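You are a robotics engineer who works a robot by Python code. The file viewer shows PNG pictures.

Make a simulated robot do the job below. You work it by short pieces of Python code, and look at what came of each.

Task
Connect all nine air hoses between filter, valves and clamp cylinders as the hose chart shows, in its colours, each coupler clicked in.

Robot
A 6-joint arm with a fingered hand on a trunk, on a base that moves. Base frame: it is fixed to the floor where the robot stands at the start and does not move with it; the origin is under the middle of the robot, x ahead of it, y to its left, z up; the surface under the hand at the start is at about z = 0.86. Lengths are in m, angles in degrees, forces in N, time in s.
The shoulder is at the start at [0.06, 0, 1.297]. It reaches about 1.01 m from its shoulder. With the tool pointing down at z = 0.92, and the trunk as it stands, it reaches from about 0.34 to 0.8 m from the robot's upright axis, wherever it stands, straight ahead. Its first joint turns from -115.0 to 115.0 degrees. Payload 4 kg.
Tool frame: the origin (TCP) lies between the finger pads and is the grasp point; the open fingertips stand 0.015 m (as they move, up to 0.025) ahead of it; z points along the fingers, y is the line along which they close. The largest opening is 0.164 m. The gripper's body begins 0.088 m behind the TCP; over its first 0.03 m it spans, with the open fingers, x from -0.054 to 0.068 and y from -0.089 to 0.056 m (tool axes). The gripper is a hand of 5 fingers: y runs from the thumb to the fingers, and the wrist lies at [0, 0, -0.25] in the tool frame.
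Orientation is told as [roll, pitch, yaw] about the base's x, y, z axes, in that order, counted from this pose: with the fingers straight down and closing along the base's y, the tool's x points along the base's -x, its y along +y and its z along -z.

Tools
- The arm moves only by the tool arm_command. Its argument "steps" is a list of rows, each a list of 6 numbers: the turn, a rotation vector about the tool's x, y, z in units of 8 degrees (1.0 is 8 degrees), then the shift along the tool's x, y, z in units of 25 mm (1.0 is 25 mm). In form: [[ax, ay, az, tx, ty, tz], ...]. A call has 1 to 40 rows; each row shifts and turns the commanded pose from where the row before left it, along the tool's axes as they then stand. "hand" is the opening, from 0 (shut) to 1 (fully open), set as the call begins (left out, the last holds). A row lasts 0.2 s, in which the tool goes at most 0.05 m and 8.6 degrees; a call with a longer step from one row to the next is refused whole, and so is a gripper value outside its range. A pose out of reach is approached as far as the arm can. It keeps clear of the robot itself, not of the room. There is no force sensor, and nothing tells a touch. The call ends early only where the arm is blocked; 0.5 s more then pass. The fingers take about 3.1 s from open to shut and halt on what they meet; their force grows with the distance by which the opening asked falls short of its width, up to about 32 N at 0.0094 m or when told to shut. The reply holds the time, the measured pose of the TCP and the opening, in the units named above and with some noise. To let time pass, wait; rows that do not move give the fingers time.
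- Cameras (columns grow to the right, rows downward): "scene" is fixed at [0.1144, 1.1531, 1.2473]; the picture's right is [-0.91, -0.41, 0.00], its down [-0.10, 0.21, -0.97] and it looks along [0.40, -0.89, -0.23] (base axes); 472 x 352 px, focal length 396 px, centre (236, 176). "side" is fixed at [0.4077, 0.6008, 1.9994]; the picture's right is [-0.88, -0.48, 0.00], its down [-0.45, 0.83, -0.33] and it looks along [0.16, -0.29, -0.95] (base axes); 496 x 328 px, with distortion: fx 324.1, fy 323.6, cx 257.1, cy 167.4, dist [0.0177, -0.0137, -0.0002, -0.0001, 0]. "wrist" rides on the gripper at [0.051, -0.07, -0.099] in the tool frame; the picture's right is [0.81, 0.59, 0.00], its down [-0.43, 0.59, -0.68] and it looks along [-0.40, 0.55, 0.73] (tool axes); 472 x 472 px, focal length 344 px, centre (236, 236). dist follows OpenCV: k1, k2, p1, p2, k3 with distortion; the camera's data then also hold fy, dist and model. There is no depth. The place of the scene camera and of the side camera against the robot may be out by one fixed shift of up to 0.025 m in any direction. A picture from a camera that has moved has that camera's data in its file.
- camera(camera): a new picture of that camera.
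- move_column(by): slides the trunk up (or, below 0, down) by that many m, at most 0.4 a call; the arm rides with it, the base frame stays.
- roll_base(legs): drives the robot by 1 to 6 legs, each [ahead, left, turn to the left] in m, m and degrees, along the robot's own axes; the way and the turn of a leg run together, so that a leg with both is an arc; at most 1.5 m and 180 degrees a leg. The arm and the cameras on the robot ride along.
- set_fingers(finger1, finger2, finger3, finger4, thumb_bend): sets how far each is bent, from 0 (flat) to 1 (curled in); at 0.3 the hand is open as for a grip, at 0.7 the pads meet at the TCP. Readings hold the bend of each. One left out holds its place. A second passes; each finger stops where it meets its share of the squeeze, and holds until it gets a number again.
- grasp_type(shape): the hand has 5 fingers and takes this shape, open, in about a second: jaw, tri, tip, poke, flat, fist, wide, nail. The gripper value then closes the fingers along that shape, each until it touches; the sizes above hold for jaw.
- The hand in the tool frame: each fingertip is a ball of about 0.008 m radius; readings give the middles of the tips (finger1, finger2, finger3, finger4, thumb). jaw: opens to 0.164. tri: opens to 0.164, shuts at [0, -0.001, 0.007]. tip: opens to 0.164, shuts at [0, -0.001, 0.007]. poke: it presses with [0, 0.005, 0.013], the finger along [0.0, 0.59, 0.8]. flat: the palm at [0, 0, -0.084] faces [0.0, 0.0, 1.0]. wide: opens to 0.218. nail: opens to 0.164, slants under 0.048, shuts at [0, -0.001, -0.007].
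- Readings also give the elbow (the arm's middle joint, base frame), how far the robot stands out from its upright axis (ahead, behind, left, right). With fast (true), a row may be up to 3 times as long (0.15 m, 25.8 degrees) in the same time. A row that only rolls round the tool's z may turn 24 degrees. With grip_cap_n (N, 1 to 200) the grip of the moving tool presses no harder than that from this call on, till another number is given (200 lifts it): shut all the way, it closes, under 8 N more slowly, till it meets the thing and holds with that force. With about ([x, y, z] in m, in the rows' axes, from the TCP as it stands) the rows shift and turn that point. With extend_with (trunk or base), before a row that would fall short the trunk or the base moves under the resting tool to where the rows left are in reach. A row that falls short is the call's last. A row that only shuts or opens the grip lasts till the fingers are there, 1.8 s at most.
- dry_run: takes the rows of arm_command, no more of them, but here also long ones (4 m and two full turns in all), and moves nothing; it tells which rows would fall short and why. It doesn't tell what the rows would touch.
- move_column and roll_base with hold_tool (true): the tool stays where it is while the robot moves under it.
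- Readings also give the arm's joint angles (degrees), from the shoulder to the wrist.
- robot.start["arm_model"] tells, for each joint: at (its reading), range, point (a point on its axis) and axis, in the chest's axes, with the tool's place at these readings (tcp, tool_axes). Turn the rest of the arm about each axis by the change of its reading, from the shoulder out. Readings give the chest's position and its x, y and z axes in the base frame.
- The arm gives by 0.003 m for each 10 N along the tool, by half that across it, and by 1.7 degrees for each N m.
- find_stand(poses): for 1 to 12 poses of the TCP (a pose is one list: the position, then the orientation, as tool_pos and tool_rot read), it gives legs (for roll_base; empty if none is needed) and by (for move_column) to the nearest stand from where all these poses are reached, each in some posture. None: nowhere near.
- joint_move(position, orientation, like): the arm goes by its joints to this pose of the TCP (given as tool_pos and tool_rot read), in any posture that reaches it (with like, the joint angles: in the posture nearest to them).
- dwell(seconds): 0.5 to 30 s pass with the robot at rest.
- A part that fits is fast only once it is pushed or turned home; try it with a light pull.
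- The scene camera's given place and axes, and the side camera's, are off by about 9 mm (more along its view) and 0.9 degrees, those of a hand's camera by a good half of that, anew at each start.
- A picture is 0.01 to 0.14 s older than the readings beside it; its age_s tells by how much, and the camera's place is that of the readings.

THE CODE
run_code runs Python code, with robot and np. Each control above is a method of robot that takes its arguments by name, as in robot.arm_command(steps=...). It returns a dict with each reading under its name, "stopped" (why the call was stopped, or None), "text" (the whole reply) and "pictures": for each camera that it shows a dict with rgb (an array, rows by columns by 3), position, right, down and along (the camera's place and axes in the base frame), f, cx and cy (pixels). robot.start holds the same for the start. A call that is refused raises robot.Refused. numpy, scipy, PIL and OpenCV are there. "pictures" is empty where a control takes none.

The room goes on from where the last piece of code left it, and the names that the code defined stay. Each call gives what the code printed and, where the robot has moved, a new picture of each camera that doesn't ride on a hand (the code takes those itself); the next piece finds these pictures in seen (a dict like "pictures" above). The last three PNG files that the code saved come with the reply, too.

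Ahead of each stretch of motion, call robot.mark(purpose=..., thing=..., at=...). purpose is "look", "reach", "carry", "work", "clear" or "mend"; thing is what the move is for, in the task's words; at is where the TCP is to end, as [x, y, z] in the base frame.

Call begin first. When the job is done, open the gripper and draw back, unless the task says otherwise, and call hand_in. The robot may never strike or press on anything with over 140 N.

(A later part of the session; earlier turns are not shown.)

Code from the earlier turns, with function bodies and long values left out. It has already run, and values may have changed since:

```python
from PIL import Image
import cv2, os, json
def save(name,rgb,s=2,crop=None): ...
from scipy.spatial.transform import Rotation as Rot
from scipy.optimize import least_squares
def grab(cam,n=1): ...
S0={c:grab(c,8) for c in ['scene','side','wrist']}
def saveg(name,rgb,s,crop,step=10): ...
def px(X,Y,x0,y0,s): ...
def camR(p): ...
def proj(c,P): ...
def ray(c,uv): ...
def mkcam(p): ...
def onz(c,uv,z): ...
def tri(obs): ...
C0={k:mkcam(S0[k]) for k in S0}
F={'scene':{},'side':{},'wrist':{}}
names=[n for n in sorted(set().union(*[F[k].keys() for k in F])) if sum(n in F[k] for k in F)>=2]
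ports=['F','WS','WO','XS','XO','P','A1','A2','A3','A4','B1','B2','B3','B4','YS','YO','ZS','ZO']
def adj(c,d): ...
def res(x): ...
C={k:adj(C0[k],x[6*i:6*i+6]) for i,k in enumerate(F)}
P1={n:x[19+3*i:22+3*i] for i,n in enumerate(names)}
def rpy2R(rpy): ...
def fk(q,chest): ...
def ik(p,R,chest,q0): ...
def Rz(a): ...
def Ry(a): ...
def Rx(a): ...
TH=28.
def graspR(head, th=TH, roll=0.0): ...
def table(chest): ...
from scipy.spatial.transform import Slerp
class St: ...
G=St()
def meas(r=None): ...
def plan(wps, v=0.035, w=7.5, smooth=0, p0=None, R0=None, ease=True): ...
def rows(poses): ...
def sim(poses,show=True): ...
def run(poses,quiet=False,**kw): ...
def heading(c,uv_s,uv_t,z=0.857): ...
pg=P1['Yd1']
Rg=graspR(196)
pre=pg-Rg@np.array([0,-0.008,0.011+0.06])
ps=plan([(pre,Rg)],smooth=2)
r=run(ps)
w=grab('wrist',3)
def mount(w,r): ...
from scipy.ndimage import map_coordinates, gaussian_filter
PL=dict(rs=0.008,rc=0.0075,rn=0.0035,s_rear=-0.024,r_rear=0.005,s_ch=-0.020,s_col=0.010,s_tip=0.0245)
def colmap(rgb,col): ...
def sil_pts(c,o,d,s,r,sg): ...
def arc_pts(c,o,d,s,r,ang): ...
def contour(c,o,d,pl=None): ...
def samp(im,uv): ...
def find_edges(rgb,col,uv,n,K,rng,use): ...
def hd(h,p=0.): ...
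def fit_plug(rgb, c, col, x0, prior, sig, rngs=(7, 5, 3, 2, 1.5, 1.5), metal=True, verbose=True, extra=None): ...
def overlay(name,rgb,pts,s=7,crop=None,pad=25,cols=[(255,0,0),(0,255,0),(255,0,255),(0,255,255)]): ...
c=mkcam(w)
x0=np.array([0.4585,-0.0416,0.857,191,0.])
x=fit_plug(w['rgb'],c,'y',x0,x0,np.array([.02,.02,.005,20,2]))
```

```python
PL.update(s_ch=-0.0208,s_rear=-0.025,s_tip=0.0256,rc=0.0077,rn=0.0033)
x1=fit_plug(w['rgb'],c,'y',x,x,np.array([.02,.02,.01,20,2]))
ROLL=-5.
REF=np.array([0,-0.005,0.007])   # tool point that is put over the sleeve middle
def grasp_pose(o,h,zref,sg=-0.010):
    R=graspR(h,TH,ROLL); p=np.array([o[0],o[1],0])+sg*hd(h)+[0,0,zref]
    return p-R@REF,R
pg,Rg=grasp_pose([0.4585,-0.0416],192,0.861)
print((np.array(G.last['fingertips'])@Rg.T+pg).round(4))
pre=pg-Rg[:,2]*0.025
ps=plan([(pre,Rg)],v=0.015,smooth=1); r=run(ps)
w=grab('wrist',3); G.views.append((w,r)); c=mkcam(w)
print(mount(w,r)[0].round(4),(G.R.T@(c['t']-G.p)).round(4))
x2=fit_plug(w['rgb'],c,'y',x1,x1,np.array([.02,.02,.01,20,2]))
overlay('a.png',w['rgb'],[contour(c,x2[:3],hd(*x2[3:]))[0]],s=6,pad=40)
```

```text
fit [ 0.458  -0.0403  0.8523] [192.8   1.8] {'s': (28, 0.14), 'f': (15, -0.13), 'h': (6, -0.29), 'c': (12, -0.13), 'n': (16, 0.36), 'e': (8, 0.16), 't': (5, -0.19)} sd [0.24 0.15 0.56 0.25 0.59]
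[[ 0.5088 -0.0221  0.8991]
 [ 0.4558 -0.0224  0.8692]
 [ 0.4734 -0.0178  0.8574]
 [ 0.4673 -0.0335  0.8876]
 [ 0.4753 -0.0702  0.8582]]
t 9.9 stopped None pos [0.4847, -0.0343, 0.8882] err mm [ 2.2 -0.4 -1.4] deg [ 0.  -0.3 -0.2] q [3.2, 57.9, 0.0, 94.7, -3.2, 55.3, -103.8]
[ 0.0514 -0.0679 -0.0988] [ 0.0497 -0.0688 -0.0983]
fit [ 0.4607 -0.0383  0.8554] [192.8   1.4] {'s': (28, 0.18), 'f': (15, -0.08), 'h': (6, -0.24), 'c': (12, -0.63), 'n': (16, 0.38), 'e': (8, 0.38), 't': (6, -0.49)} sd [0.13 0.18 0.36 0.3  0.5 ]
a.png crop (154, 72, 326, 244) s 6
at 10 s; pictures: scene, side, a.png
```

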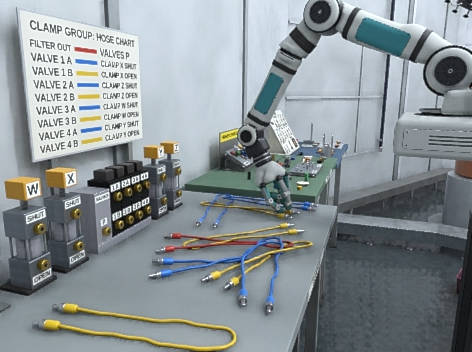

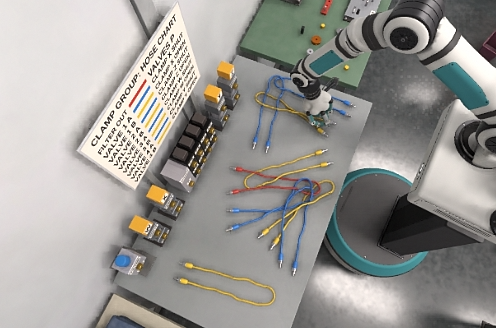

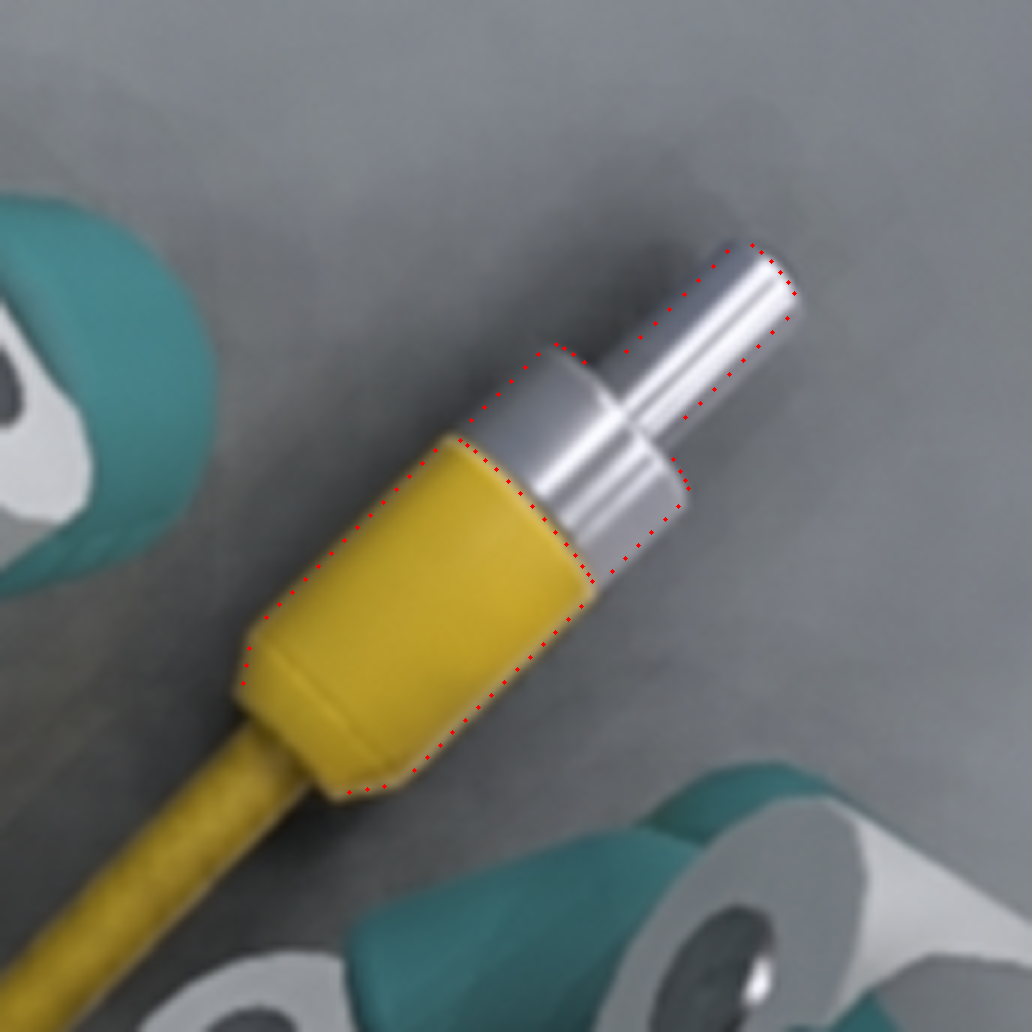

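```python
MT=np.array([0.0508,-0.070,-0.099]); MR=np.array([[0.809,0.5878,0],[-0.4307,0.5928,-0.6806],[-0.40,0.5506,0.7327]]).T; U,_,V=np.linalg.svd(MR); MR=U@V
def wcam(p,R): return dict(t=p+R@MT,R=R@MR,f=344.5,fy=344.5,cx=236.,cy=236.,dist=None)
print(robot.dry_run(steps=[[0,0,0,0,0,0]])['text']); print((np.array(G.last['fingertips'])@G.R.T+G.p).round(4))
for i in range(3):
    r=robot.dwell(seconds=0.5); w=grab('wrist',2); p,R=meas(r)
    print(r['clock'],((p-G.p)*1000).round(1),r['tool_rot'],r['joint angles'],r['chest position'],r['elbow'],'cam',((w['position']-wcam(G.p,G.R)['t'])*1000).round(1),np.degrees(Rot.from_matrix(camR(w)@wcam(G.p,G.R)['R'].T).as_rotvec()).round(2))
    fit_plug(w['rgb'],wcam(G.p,G.R),'y',x2,x2,np.array([.02,.02,.01,20,2]))
G.last=r
pc,Rc=G.log[0][:2]
fit_plug(G.views[0][0]['rgb'],wcam(pc,Rc),'y',x1,x1,np.array([.02,.02,.01,20,2]))
fit_plug(G.views[1][0]['rgb'],wcam(G.p,G.R),'y',x2,x2,np.array([.02,.02,.01,20,2]))
```

```text
every row is in reach
fingertips at the last pose, as now bent (base frame): [[0.521, -0.022, 0.922], [0.468, -0.022, 0.89], [0.486, -0.017, 0.879], [0.48, -0.033, 0.908], [0.488, -0.07, 0.88]]
[[ 0.5206 -0.0216  0.9211]
 [ 0.4677 -0.0218  0.8912]
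 [ 0.4852 -0.0172  0.8794]
 [ 0.4792 -0.033   0.9082]
 [ 0.4871 -0.0697  0.8802]]
10.4 [ 2.3 -0.4 -1.3] [5.6, 27.6, 14.4] [3.2, 57.9, 0.0, 94.8, -3.2, 55.3, -103.8] [0.003, 0.001, 1.2971] [0.3802, -0.0165, 1.4512] cam [ 0.4  1.4 -0.9] [-0.18 -0.2  -0.11]
fit [ 0.4596 -0.0394  0.8567] [192.9   1.4] {'s': (28, 0.16), 'f': (15, -0.1), 'h': (6, -0.23), 'c': (12, -0.63), 'n': (16, 0.27), 'e': (8, 0.35), 't': (6, -0.56)} sd [0.13 0.18 0.35 0.31 0.5 ]
10.9 [ 2.4 -0.4 -1.3] [5.6, 27.6, 14.4] [3.2, 57.9, 0.0, 94.7, -3.2, 55.3, -103.8] [0.003, 0.001, 1.2971] [0.3802, -0.0165, 1.4512] cam [ 0.4  1.4 -0.8] [-0.18 -0.21 -0.1 ]
fit [ 0.4596 -0.0394  0.8566] [192.7   1.1] {'s': (28, 0.17), 'f': (15, -0.11), 'h': (6, -0.2), 'c': (12, -0.63), 'n': (16, 0.37), 'e': (8, 0.21), 't': (6, -0.33)} sd [0.13 0.18 0.35 0.3  0.49]
11.4 [ 2.4 -0.4 -1.3] [5.6, 27.6, 14.4] [3.2, 57.9, 0.0, 94.7, -3.2, 55.3, -103.8] [0.003, 0.001, 1.2971] [0.3802, -0.0165, 1.4512] cam [ 0.4  1.5 -0.9] [-0.18 -0.2  -0.1 ]
fit [ 0.4596 -0.0393  0.8566] [192.7   1.1] {'s': (28, 0.15), 'f': (15, -0.13), 'h': (6, -0.17), 'c': (12, -0.51), 'n': (16, 0.46), 'e': (8, 0.34), 't': (6, -0.45)} sd [0.13 0.18 0.35 0.3  0.5 ]
fit [ 0.4576 -0.041   0.852 ] [192.8   1.9] {'s': (28, 0.12), 'f': (15, -0.12), 'h': (6, -0.29), 'c': (12, -0.13), 'n': (16, 0.37), 'e': (8, 0.17), 't': (5, -0.19)} sd [0.24 0.15 0.56 0.25 0.59]
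fit [ 0.4597 -0.0394  0.8568] [192.9   1.5] {'s': (28, 0.18), 'f': (15, -0.08), 'h': (6, -0.23), 'c': (12, -0.5), 'n': (16, 0.37), 'e': (8, 0.37), 't': (6, -0.5)} sd [0.13 0.18 0.36 0.3  0.5 ]
at 11 s; pictures: scene, side
```

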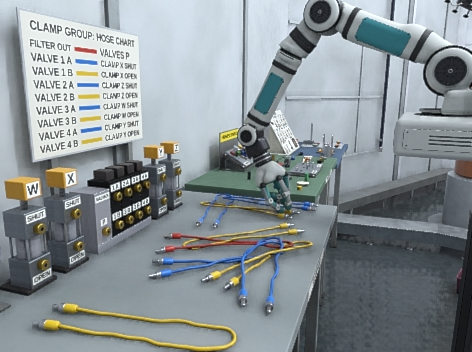

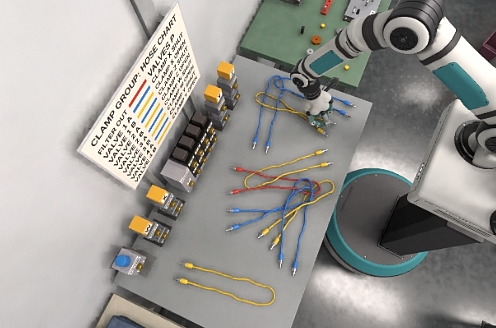

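```python
a=grab('scene',6); b=grab('side',6); G.fix1=(a,b,G.last)
p,R=meas(); tips=np.array(G.last['fingertips'])@R.T+p
overlay('a.png',a['rgb'],[proj(C['scene'],tips)],s=16,pad=22)
overlay('b.png',b['rgb'],[proj(C['side'],tips)],s=16,pad=22)
print(proj(C['scene'],tips),proj(C['side'],tips))
```

```text
a.png crop (249, 170, 309, 229) s 16
b.png crop (293, 89, 349, 143) s 16
[[271.91406919 192.79921645]
 [287.36695397 203.84968077]
 [281.49261844 207.06208232]
 [285.20335875 197.41789632]
 [285.94538323 202.57726214]] [[315.87919766 111.95282386]
 [327.2159622  121.55580695]
 [321.99209495 121.95267835]
 [326.56067686 115.88326713]
 [327.37277394 111.05873666]]
at 11 s; pictures: a.png, b.png
```

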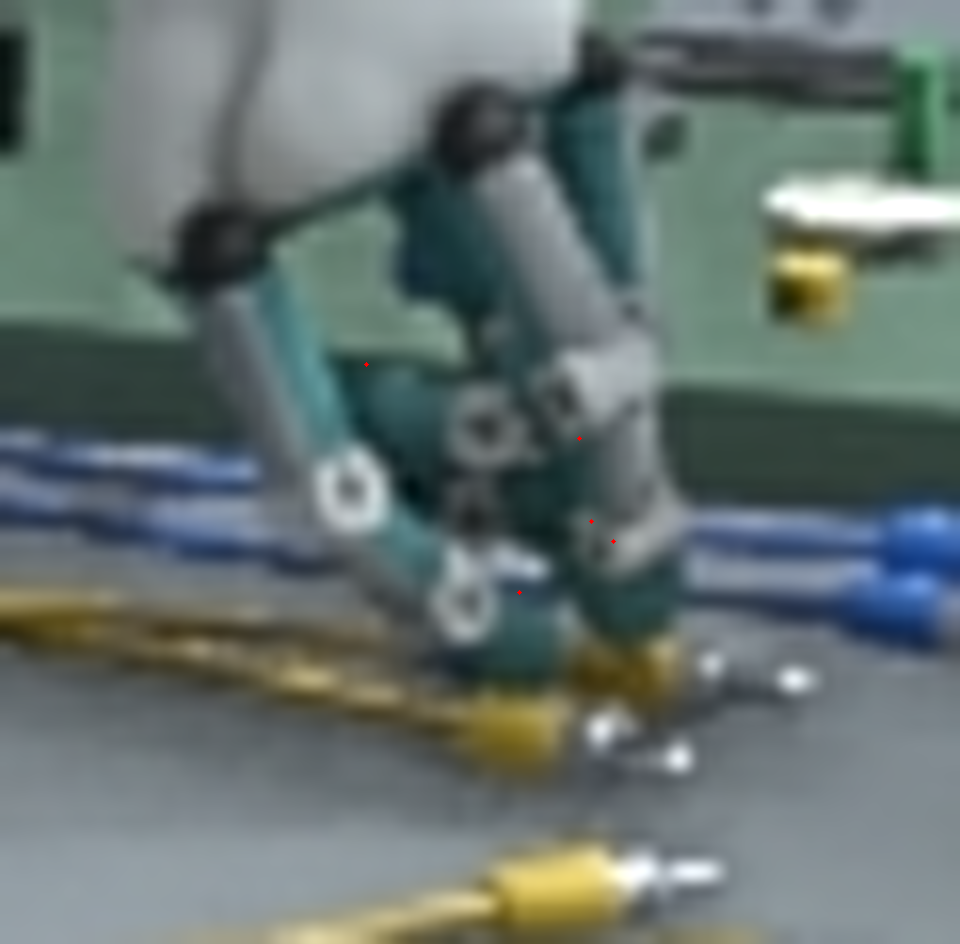

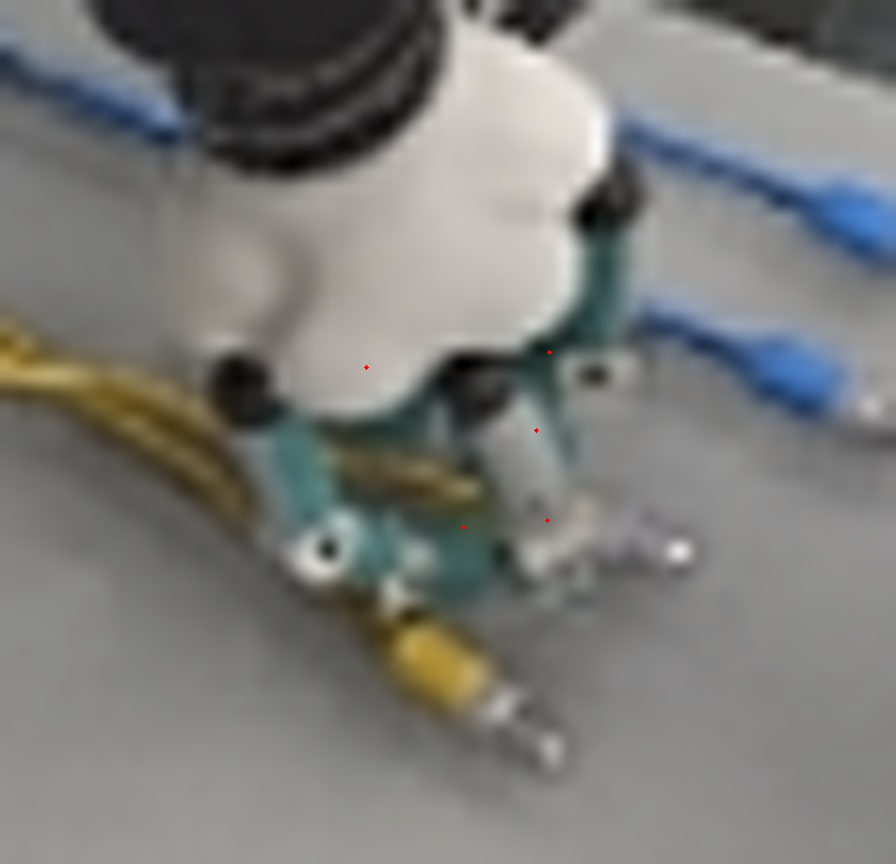

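```python
p0=np.array(robot.start['tool_pos']); R0=rpy2R(robot.start['tool_rot']); tips0=np.array(robot.start['fingertips'])@R0.T+p0
KN=[('scene',tips0[0],px(893,1075,225,0,12)),('scene',tips0[1],px(608,1085,225,0,12)),('scene',tips0[2],px(150,1073,225,0,12)),
    ('side',tips0[0],px(760,912,280,0,10)),('side',tips0[1],px(480,1168,280,0,10)),('side',tips0[2],px(104,997,280,0,10)),('side',tips0[3],px(165,655,280,0,10)),
    ('scene',tips[2],px(518,640,249,170,16)),('scene',tips[1],px(622,595,249,170,16)),('side',tips[2],px(465,562,293,89,16))]
def midpose(w,r):
    p,R=meas(r); Rc=camR(w)@MR.T; pc=w['position']-Rc@MT
    return (p+pc)/2, Rot.from_matrix([R,Rc]).mean().as_matrix()
WV=[(midpose(S0['wrist'],robot.start),F['wrist'])]
for (ww,rr),xx in zip(G.views[:2],[x1,x2]):
    WV.append((midpose(ww,rr),{'Yd1':proj(mkcam(ww),xx[:3]-0.012*hd(*xx[3:]))[0]}))
def bundle(verbose=True):
    global C,P1,ZP,MTc,MRc
    nv=len(WV); nm=names
    def unpack(x):
        cs={'scene':adj(C0['scene'],x[0:6]),'side':adj(C0['side'],x[6:12])}
        mt=MT+x[12:15]; mr=Rot.from_rotvec(x[15:18]).as_matrix()@MR
        P={n:x[19+3*i:22+3*i] for i,n in enumerate(nm)}
        return cs,mt,mr,P,x[19+3*len(nm):].reshape(nv,6)
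    def res(x):
        cs,mt,mr,P,dv=unpack(x); r=[]
        for k in cs:
            ns=[n for n in F[k] if n in P]; r+=list(((proj(cs[k],np.array([P[n] for n in ns]))-np.array([F[k][n] for n in ns]))/0.35).ravel())
        for k,X,uv in KN: r+=list((proj(cs[k],X)[0]-uv)/0.7)
        for ((p,R),ob),d in zip(WV,dv):
            R=Rot.from_rotvec(d[3:]).as_matrix()@R; c=wcam(p,R); c['t']=p+d[:3]+R@mt; c['R']=R@mr
            ns=[n for n in ob if n in P]; r+=list(((proj(c,np.array([P[n] for n in ns]))-np.array([ob[n] for n in ns]))/0.4).ravel())
            r+=list(d[:3]/0.0008)+list(d[3:]/np.radians(0.15))
        for i in range(2): r+=list(x[6*i:6*i+3]/0.012)+list(x[6*i+3:6*i+6]/np.radians(0.7))
        r+=list(x[12:15]/0.003)+list(x[15:18]/np.radians(0.35))
        for n in nm:
            if n not in ports: r.append((P[n][2]-x[18])/0.0007)
        for a in [['A1','A2','A3','A4','WS','XS','YS','ZS','F'],['B1','B2','B3','B4','P','WO','XO','YO','ZO']]:
            m=np.mean([P[n][2] for n in a]); r+=[(P[n][2]-m)/0.0004 for n in a]
        return np.array(r)
    x0=np.concatenate([np.zeros(18),[0.867]]+[P1[n] for n in nm]+[np.zeros(6*nv)])
    sol=least_squares(res,x0,x_scale=1e-3,loss='soft_l1',f_scale=2.0); x=sol.x
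    C,MTc,MRc,P,dv=unpack(x); P1.update(P); ZP=x[18]
    sd=np.sqrt(np.diag(np.linalg.inv(sol.jac.T@sol.jac)))
    print('rms',np.sqrt(np.mean(sol.fun**2)).round(2),'\n',(x[:18].reshape(3,6)*[1e3,1e3,1e3,57.3,57.3,57.3]).round(1),'\nsd mount',(sd[12:18]*[1e3,1e3,1e3,57.3,57.3,57.3]).round(2),'ZP',ZP.round(4),sd[18].round(4))
    print((dv*[1e3,1e3,1e3,57.3,57.3,57.3]).round(1))
    if verbose:
        for n in ports+['Yd1']: print(n,P1[n].round(4))
bundle()
```

```text
rms 0.58 
 [[ 13.9 -25.6   3.4  -0.9   0.2  -0. ]
 [  7.2 -14.2   2.8   0.4  -1.    0.4]
 [ -0.1  -0.5  -1.1   0.7   0.1   0.1]] 
sd mount [1.47 1.82 1.62 0.18 0.19 0.25] ZP 0.8661 0.0016
[[-0.1 -0.4 -0.  -0.1  0.  -0. ]
 [ 0.3  0.4  0.   0.  -0.  -0. ]
 [-0.3  0.   0.1 -0.   0.  -0. ]]
F [0.755  0.7328 0.9832]
WS [0.7646 0.624  0.9833]
WO [0.7655 0.6238 0.9081]
XS [0.7741 0.5249 0.9832]
XO [0.7749 0.5239 0.9082]
P [0.7838 0.427  0.9081]
A1 [0.7877 0.3759 0.9832]
A2 [0.7921 0.3309 0.9831]
A3 [0.7959 0.2859 0.9832]
A4 [0.7997 0.2407 0.9831]
B1 [0.7876 0.3758 0.9082]
B2 [0.7923 0.3308 0.9081]
B3 [0.7961 0.2861 0.9081]
B4 [0.8006 0.2409 0.9081]
YS [0.8095 0.1461 0.9833]
YO [0.8098 0.1459 0.9083]
ZS [0.8191 0.0479 0.9833]
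ZO [0.8192 0.0468 0.9082]
Yd1 [ 0.4755 -0.0441  0.8658]
at 11 s; pictures: none, as the robot has not moved
```

```python
k=0.925
PL={a:b*k for a,b in PL.items()}; print(PL)
def wc(p,R): return dict(t=p+R@MTc,R=R@MRc,f=344.5,fy=344.5,cx=236.,cy=236.,dist=None)
def nowpose(w,r=None):
    r=r or G.last
    return midpose(w,r)
w=grab('wrist',3); p,R=nowpose(w); print((p-G.p)*1000)
x0=np.array([0.463,-0.046,0.866,192.8,0])
x0[:3]=onz(wc(p,R),proj(mkcam(G.views[1][0]),x2[:3])[0],0.866)
x=fit_plug(w['rgb'],wc(p,R),'y',x0,x0,np.array([.02,.02,.01,20,2]))
off=p-G.p
pg,Rg=grasp_pose(x[:3],x[3],0.8715,sg=-0.009); pg=pg-off
print((np.array(G.last['fingertips'])@Rg.T+pg+off).round(4))
robot.mark(purpose='reach',thing='yellow hose coupler',at=[float(v) for v in pg])
ps=plan([(pg-Rg[:,2]*0.008,Rg,0.012),(pg,Rg,0.005)],smooth=1); r=run(ps); print(r['fingertips'])
w=grab('wrist',3); p,R=nowpose(w); print((p-G.p)*1000)
x3=fit_plug(w['rgb'],wc(p,R),'y',x,x,np.array([.02,.02,.01,20,2]))
tips=np.array(G.last['fingertips'])@R.T+p; print(tips.round(4))
overlay('a.png',w['rgb'],[contour(wc(p,R),x3[:3],hd(*x3[3:]))[0],proj(wc(p,R),tips)],s=5,pad=50)
```

```text
{'rs': 0.0074, 'rc': 0.0071225, 'rn': 0.0030525, 's_rear': -0.023125000000000003, 'r_rear': 0.004625000000000001, 's_ch': -0.01924, 's_col': 0.009250000000000001, 's_tip': 0.023680000000000003}
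[ 1.69966038  0.41807502 -1.25053916]
fit [ 0.465  -0.0464  0.8658] [192.8   1. ] {'s': (28, 0.18), 'f': (15, -0.13), 'h': (6, -0.2), 'c': (12, -0.51), 'n': (16, 0.37), 'e': (8, 0.22), 't': (6, -0.41)} sd [0.12 0.16 0.33 0.29 0.49]
[[ 0.514  -0.0264  0.9096]
 [ 0.461  -0.0275  0.8797]
 [ 0.4785 -0.0226  0.8679]
 [ 0.4727 -0.0385  0.8967]
 [ 0.4812 -0.075   0.8687]]
t 12.4 stopped None pos [0.4746, -0.0409, 0.8798] err mm [ 0.3 -1.1  0.5] deg [-0.2 -0.2  0.1] q [3.6, 58.5, 0.0, 95.6, -4.2, 53.8, -104.3]
[[-0.0207, 0.0069, -0.0461], [0.0107, 0.015, 0.0053], [-0.0091, 0.0146, 0.0066], [0.0113, 0.0032, -0.0148], [0.0004, -0.0368, 0.0051]]
[0.28572631 0.0654631  0.20292851]
fit [ 0.4639 -0.0473  0.8672] [192.9   0.6] {'s': (19, 0.06), 'f': (15, -0.1), 'h': (4, -0.06), 'c': (12, -0.62), 'n': (16, 0.44), 'e': (8, 0.5), 't': (6, -0.27)} sd [0.14 0.23 0.42 0.32 0.57]
[[ 0.5125 -0.0266  0.911 ]
 [ 0.4596 -0.0278  0.8811]
 [ 0.476  -0.0236  0.8707]
 [ 0.4712 -0.0387  0.8981]
 [ 0.48   -0.0757  0.8722]]
a.png crop (126, 91, 337, 414) s 5
at 12 s; pictures: scene, side, a.png
```

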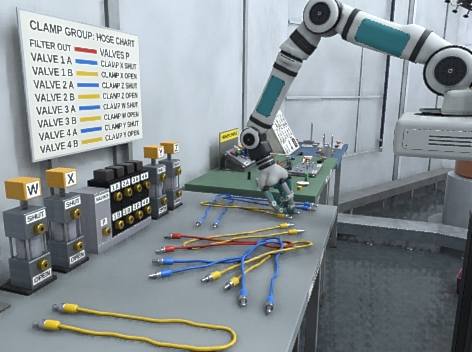

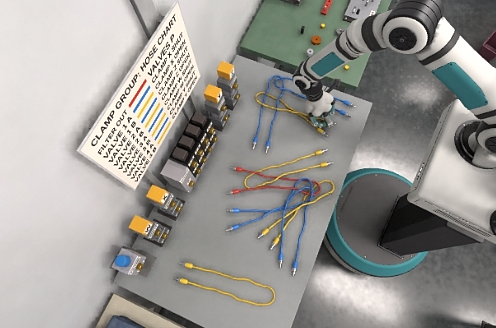

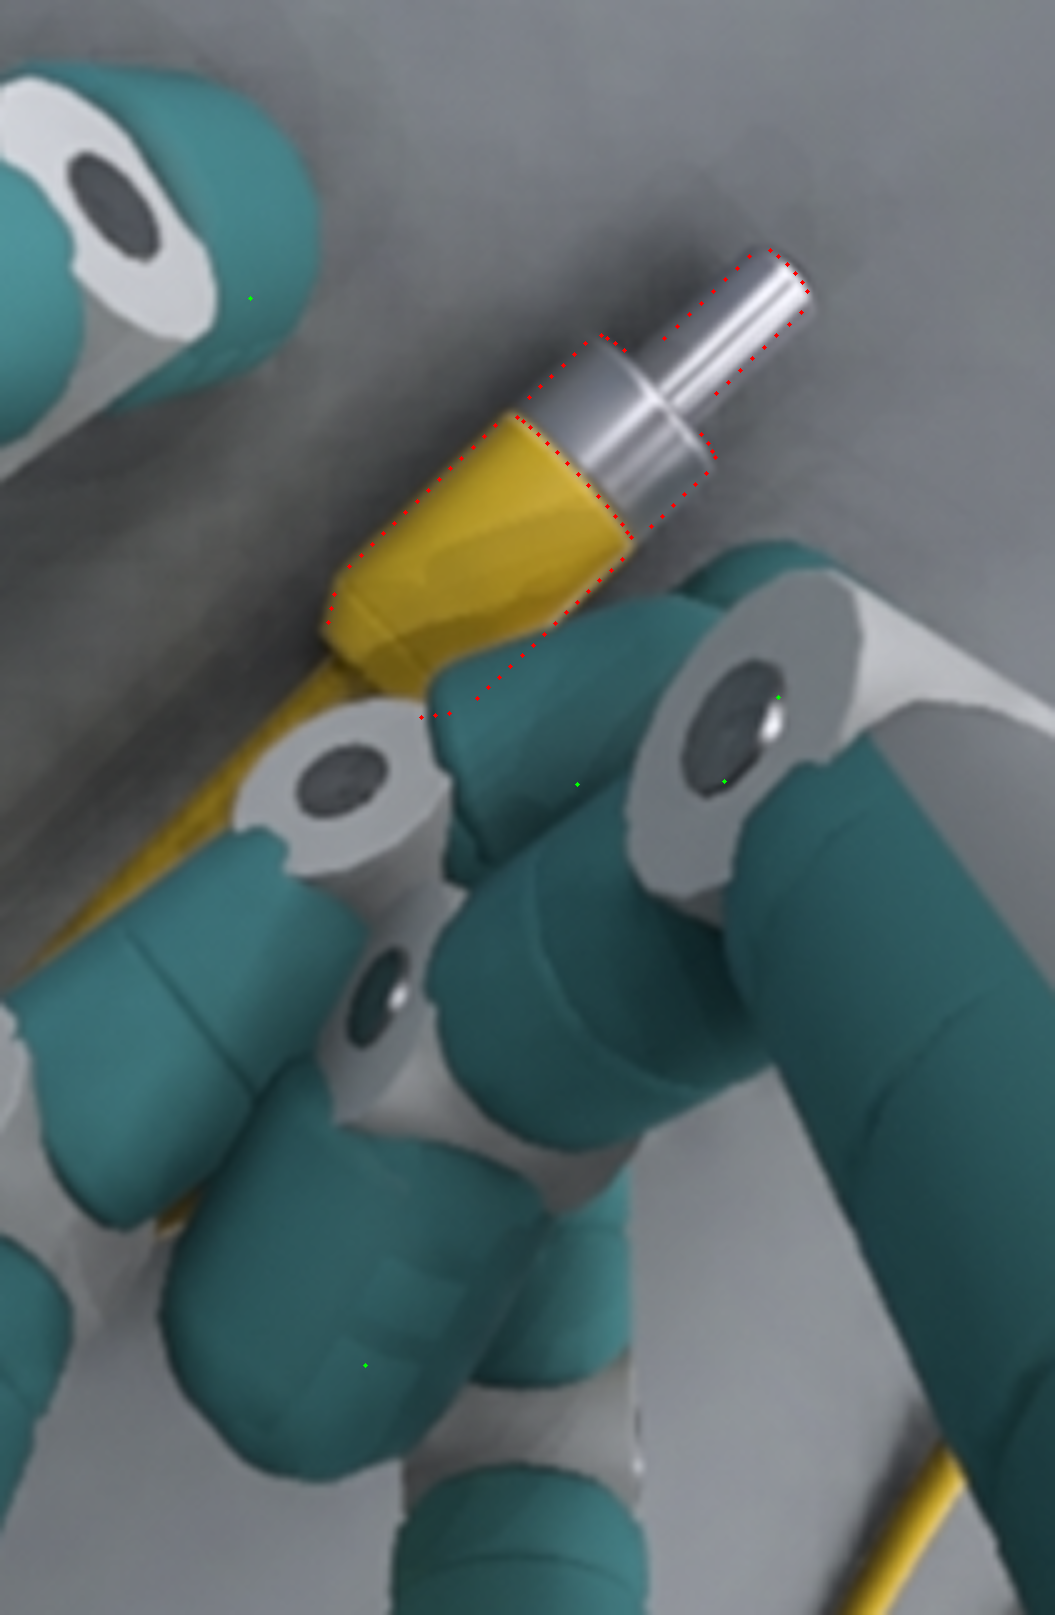

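```python
def inhand(x,p,R):
    o=R.T@(x[:3]-p); d=R.T@hd(*x[3:]); return o,d
def gripinfo(o,d,tips):
    for nme,t in zip(['f2','f3','f4','th'],np.array(tips)[[1,2,3,4]]):
        v=t-o; s=v@d; vp=v-s*d; print(nme,'s %.1f dist %.1f'%(s*1e3,np.linalg.norm(vp)*1e3),(vp*1e3).round(1),end='; ')
    print()
o,d=inhand(x3,p,R); print(o.round(4),d.round(3)); gripinfo(o,d,G.last['fingertips'])
r=robot.set_fingers(finger2=0.70,finger3=0.70,thumb_bend=0.70); G.last=r; print(r['bend'],r['fingertips'],r['gripper_width'],r['tool_pos'])
w=grab('wrist',3); p,R=nowpose(w)
x4=fit_plug(w['rgb'],wc(p,R),'y',x3,x3,np.array([.02,.02,.01,20,4]),rngs=(12,9,7,5,3,2,1.5,1.5))
o,d=inhand(x4,p,R); print(o.round(4),d.round(3)); gripinfo(o,d,G.last['fingertips'])
tips=np.array(G.last['fingertips'])@R.T+p; print(tips.round(4))
overlay('a.png',w['rgb'],[contour(wc(p,R),x4[:3],hd(*x4[3:]))[0],proj(wc(p,R),tips[[1,2,4]])],s=6,pad=50)
```

```text
[ 0.0051 -0.006   0.0161] [0.888 0.    0.459]
f2 s -0.0 dist 24.3 [  5.6  21.  -10.8]; f3 s -17.0 dist 20.7 [ 0.9 20.6 -1.7]; f4 s -8.7 dist 31.7 [ 13.9   9.2 -26.9]; th s -9.3 dist 31.7 [  3.5 -30.8  -6.8]; 
[1.0, 0.66, 0.64, 0.84, 0.81] [[-0.0207, 0.0069, -0.0461], [0.0067, 0.0117, 0.0083], [-0.007, 0.0155, 0.0101], [0.0113, 0.0032, -0.0148], [0.0008, -0.009, 0.0091]] 0.0467 [0.4754, -0.0418, 0.8799]
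fit [ 0.4609 -0.041   0.8585] [195.1   6.7] {'s': (0, None), 'f': (10, 0.03), 'h': (0, None), 'c': (6, 0.28), 'n': (13, 0.31), 'e': (8, -0.12), 't': (0, None)} sd [0.53 0.82 1.48 0.98 1.67]
[0.0016 0.0005 0.0261] [ 0.932 -0.03   0.361]
f2 s -2.0 dist 21.5 [  7.   11.1 -17.1]; f3 s -14.2 dist 18.8 [  4.7  14.6 -10.9]; f4 s -5.8 dist 41.7 [ 15.1   2.5 -38.8]; th s -6.6 dist 18.3 [  5.4  -9.7 -14.6]; 
[[ 0.5127 -0.0271  0.9121]
 [ 0.4625 -0.0307  0.8775]
 [ 0.4725 -0.0239  0.8698]
 [ 0.4715 -0.0392  0.8993]
 [ 0.4718 -0.0495  0.8723]]
a.png crop (147, 96, 337, 291) s 6
at 14 s; pictures: scene, side, a.png
```

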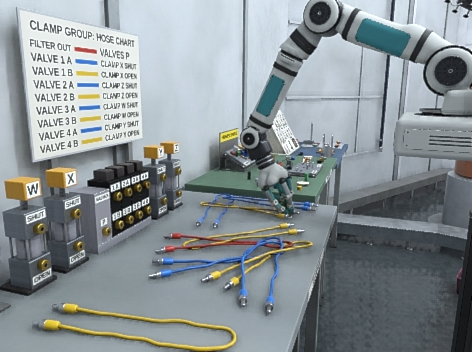

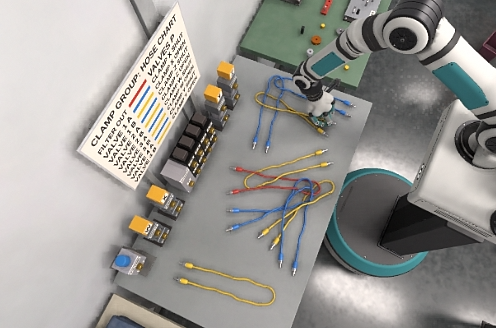

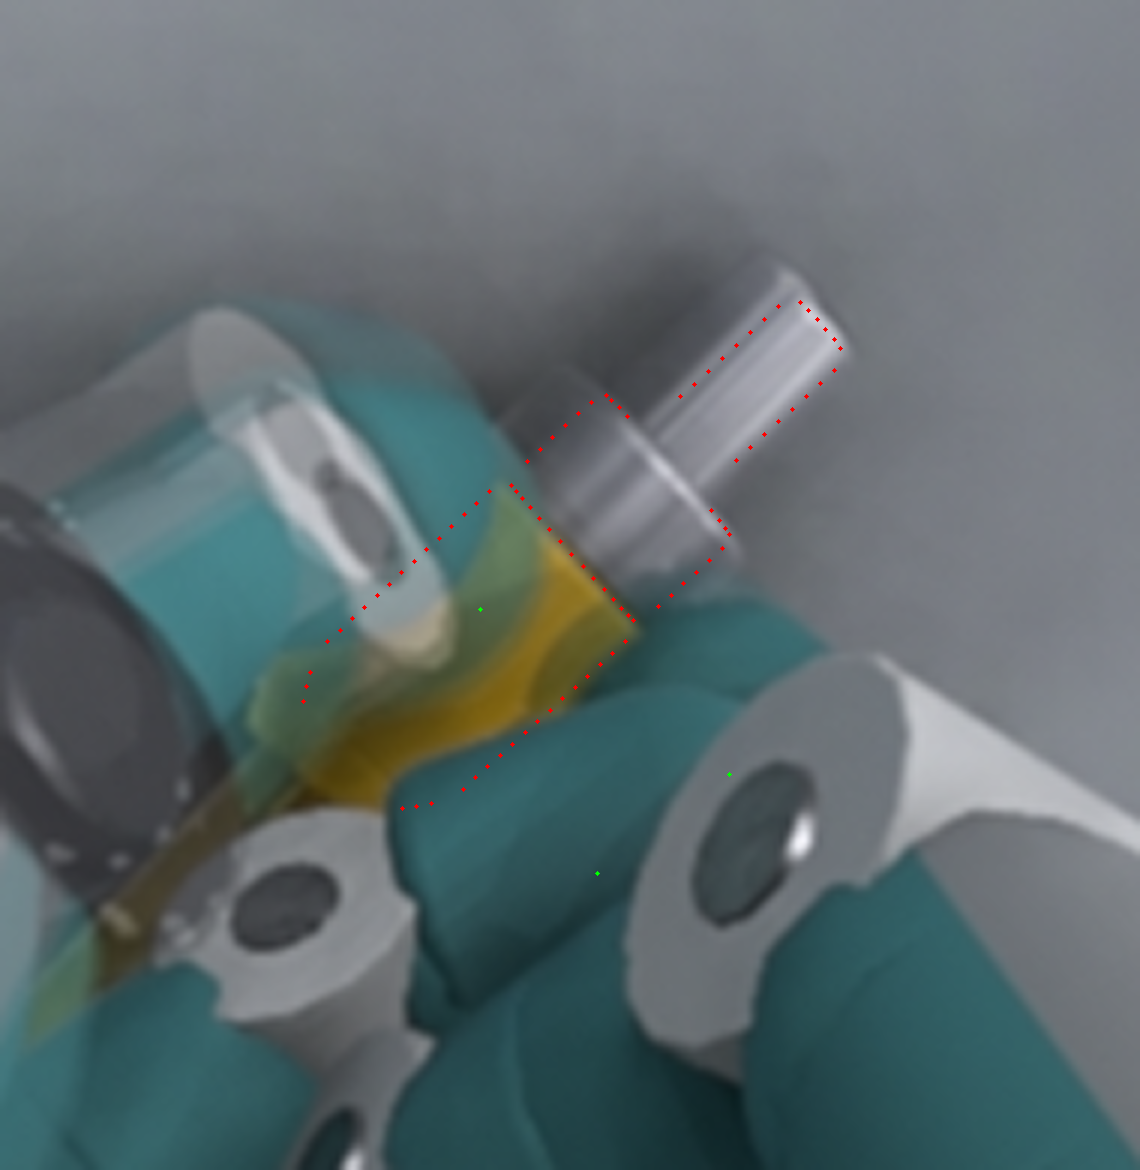

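```python
r=robot.dwell(seconds=0.5); G.last=r; print(r['clock'],r['bend'],r['fingertips'],r['gripper_width'],r['tool_pos'])
w=grab('wrist',3); p,R=nowpose(w)
x4=fit_plug(w['rgb'],wc(p,R),'y',x4,x3,np.array([.02,.02,.003,20,4]),rngs=(5,3,2,1.5,1.5))
o,d=inhand(x4,p,R); print(o.round(4),d.round(3)); gripinfo(o,d,G.last['fingertips'])
tips=np.array(G.last['fingertips'])@R.T+p; print(tips.round(4))
overlay('a.png',w['rgb'],[contour(wc(p,R),x4[:3],hd(*x4[3:]))[0],proj(wc(p,R),tips[[1,2,4]])],s=6,pad=50)
a=grab('scene',6); overlay('b.png',a['rgb'],[proj(C['scene'],tips)],s=16,pad=22)
```

```text
14.9 [1.0, 0.68, 0.7, 0.84, 0.7] [[-0.0207, 0.0069, -0.0461], [0.0081, 0.009, 0.0075], [-0.0044, 0.0068, 0.0063], [0.0122, 0.0036, -0.0166], [0.0002, -0.0154, 0.0095]] 0.0493 [0.4754, -0.0418, 0.8797]
fit [ 0.4634 -0.0435  0.8656] [188.8   4.5] {'s': (2, -1.42), 'f': (9, -0.03), 'h': (0, None), 'c': (6, -0.12), 'n': (5, 0.17), 'e': (2, 0.17), 't': (0, None)} sd [0.6  1.11 2.01 1.04 1.58]
[ 0.004  -0.0011  0.0184] [0.912 0.077 0.402]
f2 s 0.1 dist 15.4 [  4.   10.  -10.9]; f3 s -12.0 dist 11.7 [ 2.5  8.8 -7.3]; f4 s -6.3 dist 35.7 [ 13.9   5.1 -32.5]; th s -8.2 dist 15.3 [  3.6 -13.7  -5.6]; 
[[ 0.5132 -0.0278  0.9115]
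 [ 0.4628 -0.0344  0.8779]
 [ 0.4745 -0.0335  0.873 ]
 [ 0.4719 -0.0397  0.9006]
 [ 0.474  -0.0563  0.8705]]
a.png crop (145, 102, 344, 286) s 6
b.png crop (253, 176, 313, 232) s 16
at 15 s; pictures: scene, side, a.png, b.png
```

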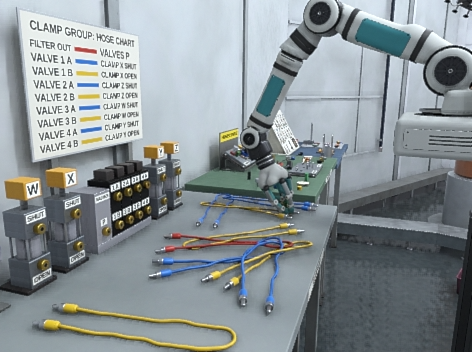

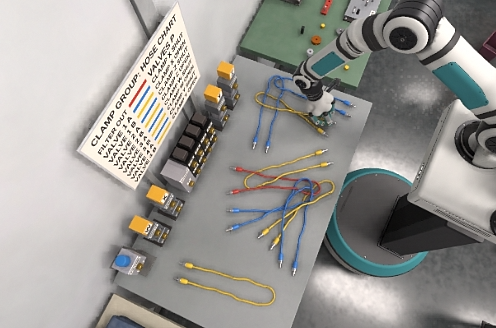

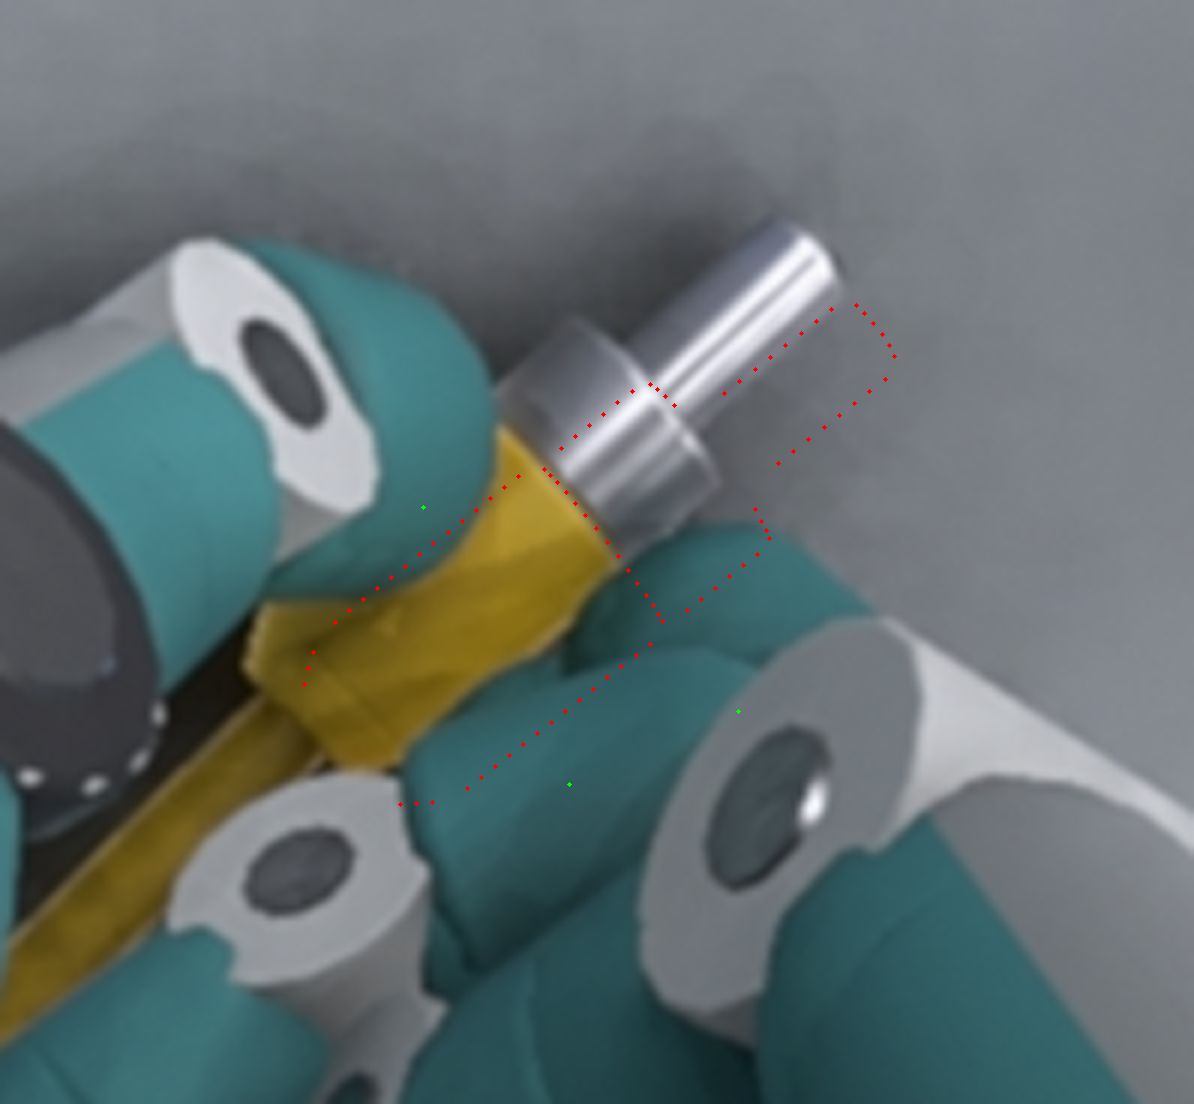

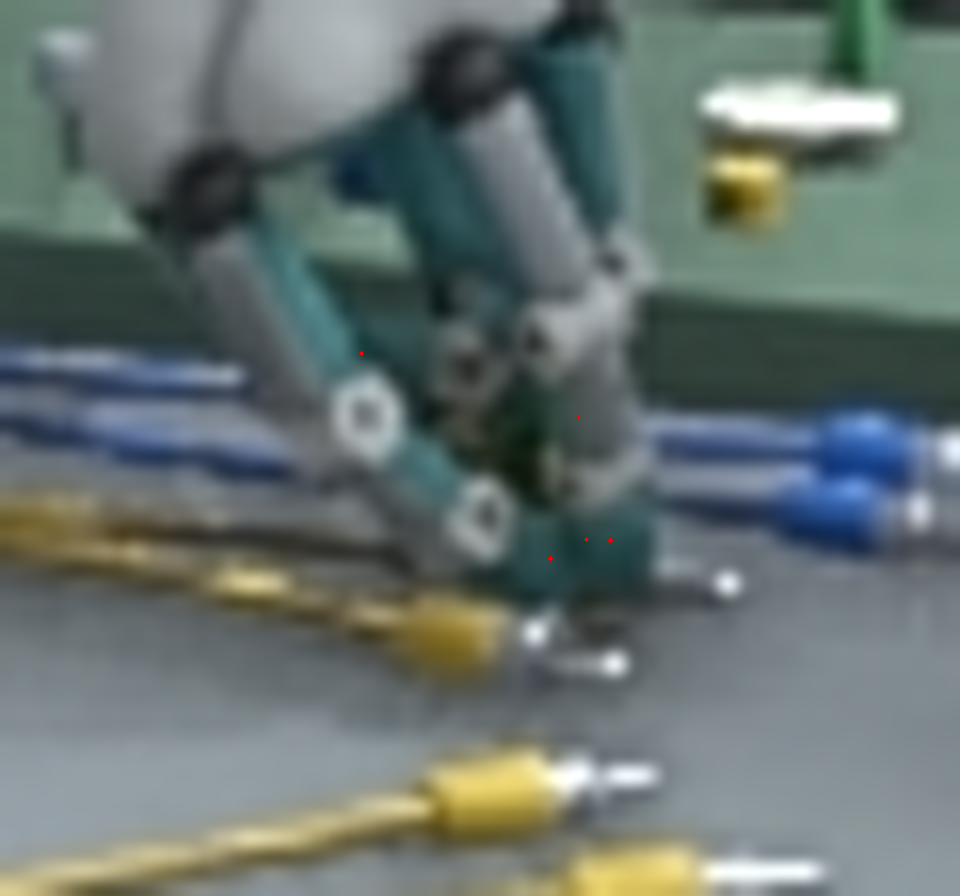

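```python
def init_from(c,uv_f,uv_t,z):
    a=onz(c,uv_f,z); b=onz(c,uv_t,z); return np.array([*a,np.degrees(np.arctan2(*(b-a)[[1,0]])),0.])
c=wc(p,R); x0=init_from(c,px(558,492,145,102,6),px(812,250,145,102,6),0.867); x0[3]%=360
x4=fit_plug(w['rgb'],c,'y',x0,x0,np.array([.02,.02,.005,20,4]),rngs=(2,2,1.5,1.5))
o,d=inhand(x4,p,R); print(o.round(4),d.round(3)); gripinfo(o,d,G.last['fingertips'])
im1=overlay(None,w['rgb'],[contour(c,x4[:3],hd(*x4[3:]))[0]],s=5,crop=(160,110,320,260))
robot.mark(purpose='carry',thing='yellow hose coupler',at=[0.76,0.237,0.915])
r=run(plan([(G.p+[0,0,0.025],G.R)],v=0.008,smooth=1)); print(r['bend'],r['fingertips'])
w=grab('wrist',3); p,R=nowpose(w); c=wc(p,R)
def tox(o,d,p,R):
    D=R@d; return np.array([*(p+R@o),np.degrees(np.arctan2(D[1],D[0])),np.degrees(np.arcsin(D[2]))])
x0=tox(o,d,p,R)
x5=fit_plug(w['rgb'],c,'y',x0,x0,np.array([.02,.02,.005,20,8]),rngs=(2,2,1.5,1.5))
o,d=inhand(x5,p,R); print(o.round(4),d.round(3)); gripinfo(o,d,G.last['fingertips'])
im2=overlay(None,w['rgb'],[contour(c,x5[:3],hd(*x5[3:]))[0]],s=5,crop=(160,110,320,260))
Image.fromarray(np.hstack([im1,im2])).save('a.png')
tips=np.array(G.last['fingertips'])@R.T+p
a=grab('scene',6); overlay('b.png',a['rgb'],[proj(C['scene'],tips)],s=16,pad=22)
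```

```text
fit [ 0.4656 -0.0509  0.8672] [191.1  -0.2] {'s': (3, -0.96), 'f': (12, -0.06), 'h': (5, 0.01), 'c': (7, 0.08), 'n': (16, 0.13), 'e': (8, 0.77), 't': (5, -0.41)} sd [0.12 0.23 0.37 0.37 0.5 ]
[ 0.0046 -0.0085  0.0162] [0.88  0.031 0.474]
f2 s -0.5 dist 19.9 [ 3.9 17.6 -8.4]; f3 s -12.1 dist 16.3 [ 1.7 15.7 -4.1]; f4 s -8.5 dist 34.8 [ 15.   12.4 -28.8]; th s -7.3 dist 7.6 [ 2.  -6.6 -3.2]; 
t 16.9 stopped None pos [0.4758, -0.0397, 0.9026] err mm [ 1.5  0.1 -1.7] deg [-0.1 -0.1  0. ] q [3.6, 55.2, 0.0, 97.5, -4.1, 55.3, -104.5]
[1.0, 0.68, 0.7, 0.84, 0.7] [[-0.0207, 0.0069, -0.0461], [0.0069, 0.0074, 0.0077], [-0.0063, 0.0055, 0.0049], [0.0122, 0.0036, -0.0166], [0.0002, -0.0154, 0.0095]]
fit [ 0.4653 -0.0469  0.8876] [-172.5    3. ] {'s': (4, -0.07), 'f': (12, -0.01), 'h': (3, -0.05), 'c': (6, 0.92), 'n': (9, 0.46), 'e': (2, 0.9), 't': (4, -0.18)} sd [0.24 0.44 0.68 0.61 0.68]
[ 0.0033 -0.0071  0.0186] [0.899 0.098 0.427]
f2 s 0.0 dist 18.5 [  3.6  14.5 -10.9]; f3 s -13.2 dist 16.2 [ 2.3 13.8 -8.1]; f4 s -6.0 dist 37.4 [ 14.3  11.2 -32.7]; th s -7.5 dist 10.3 [ 3.7 -7.6 -5.9]; 
b.png crop (253, 169, 312, 225) s 16
at 17 s; pictures: scene, side, a.png, b.png
```

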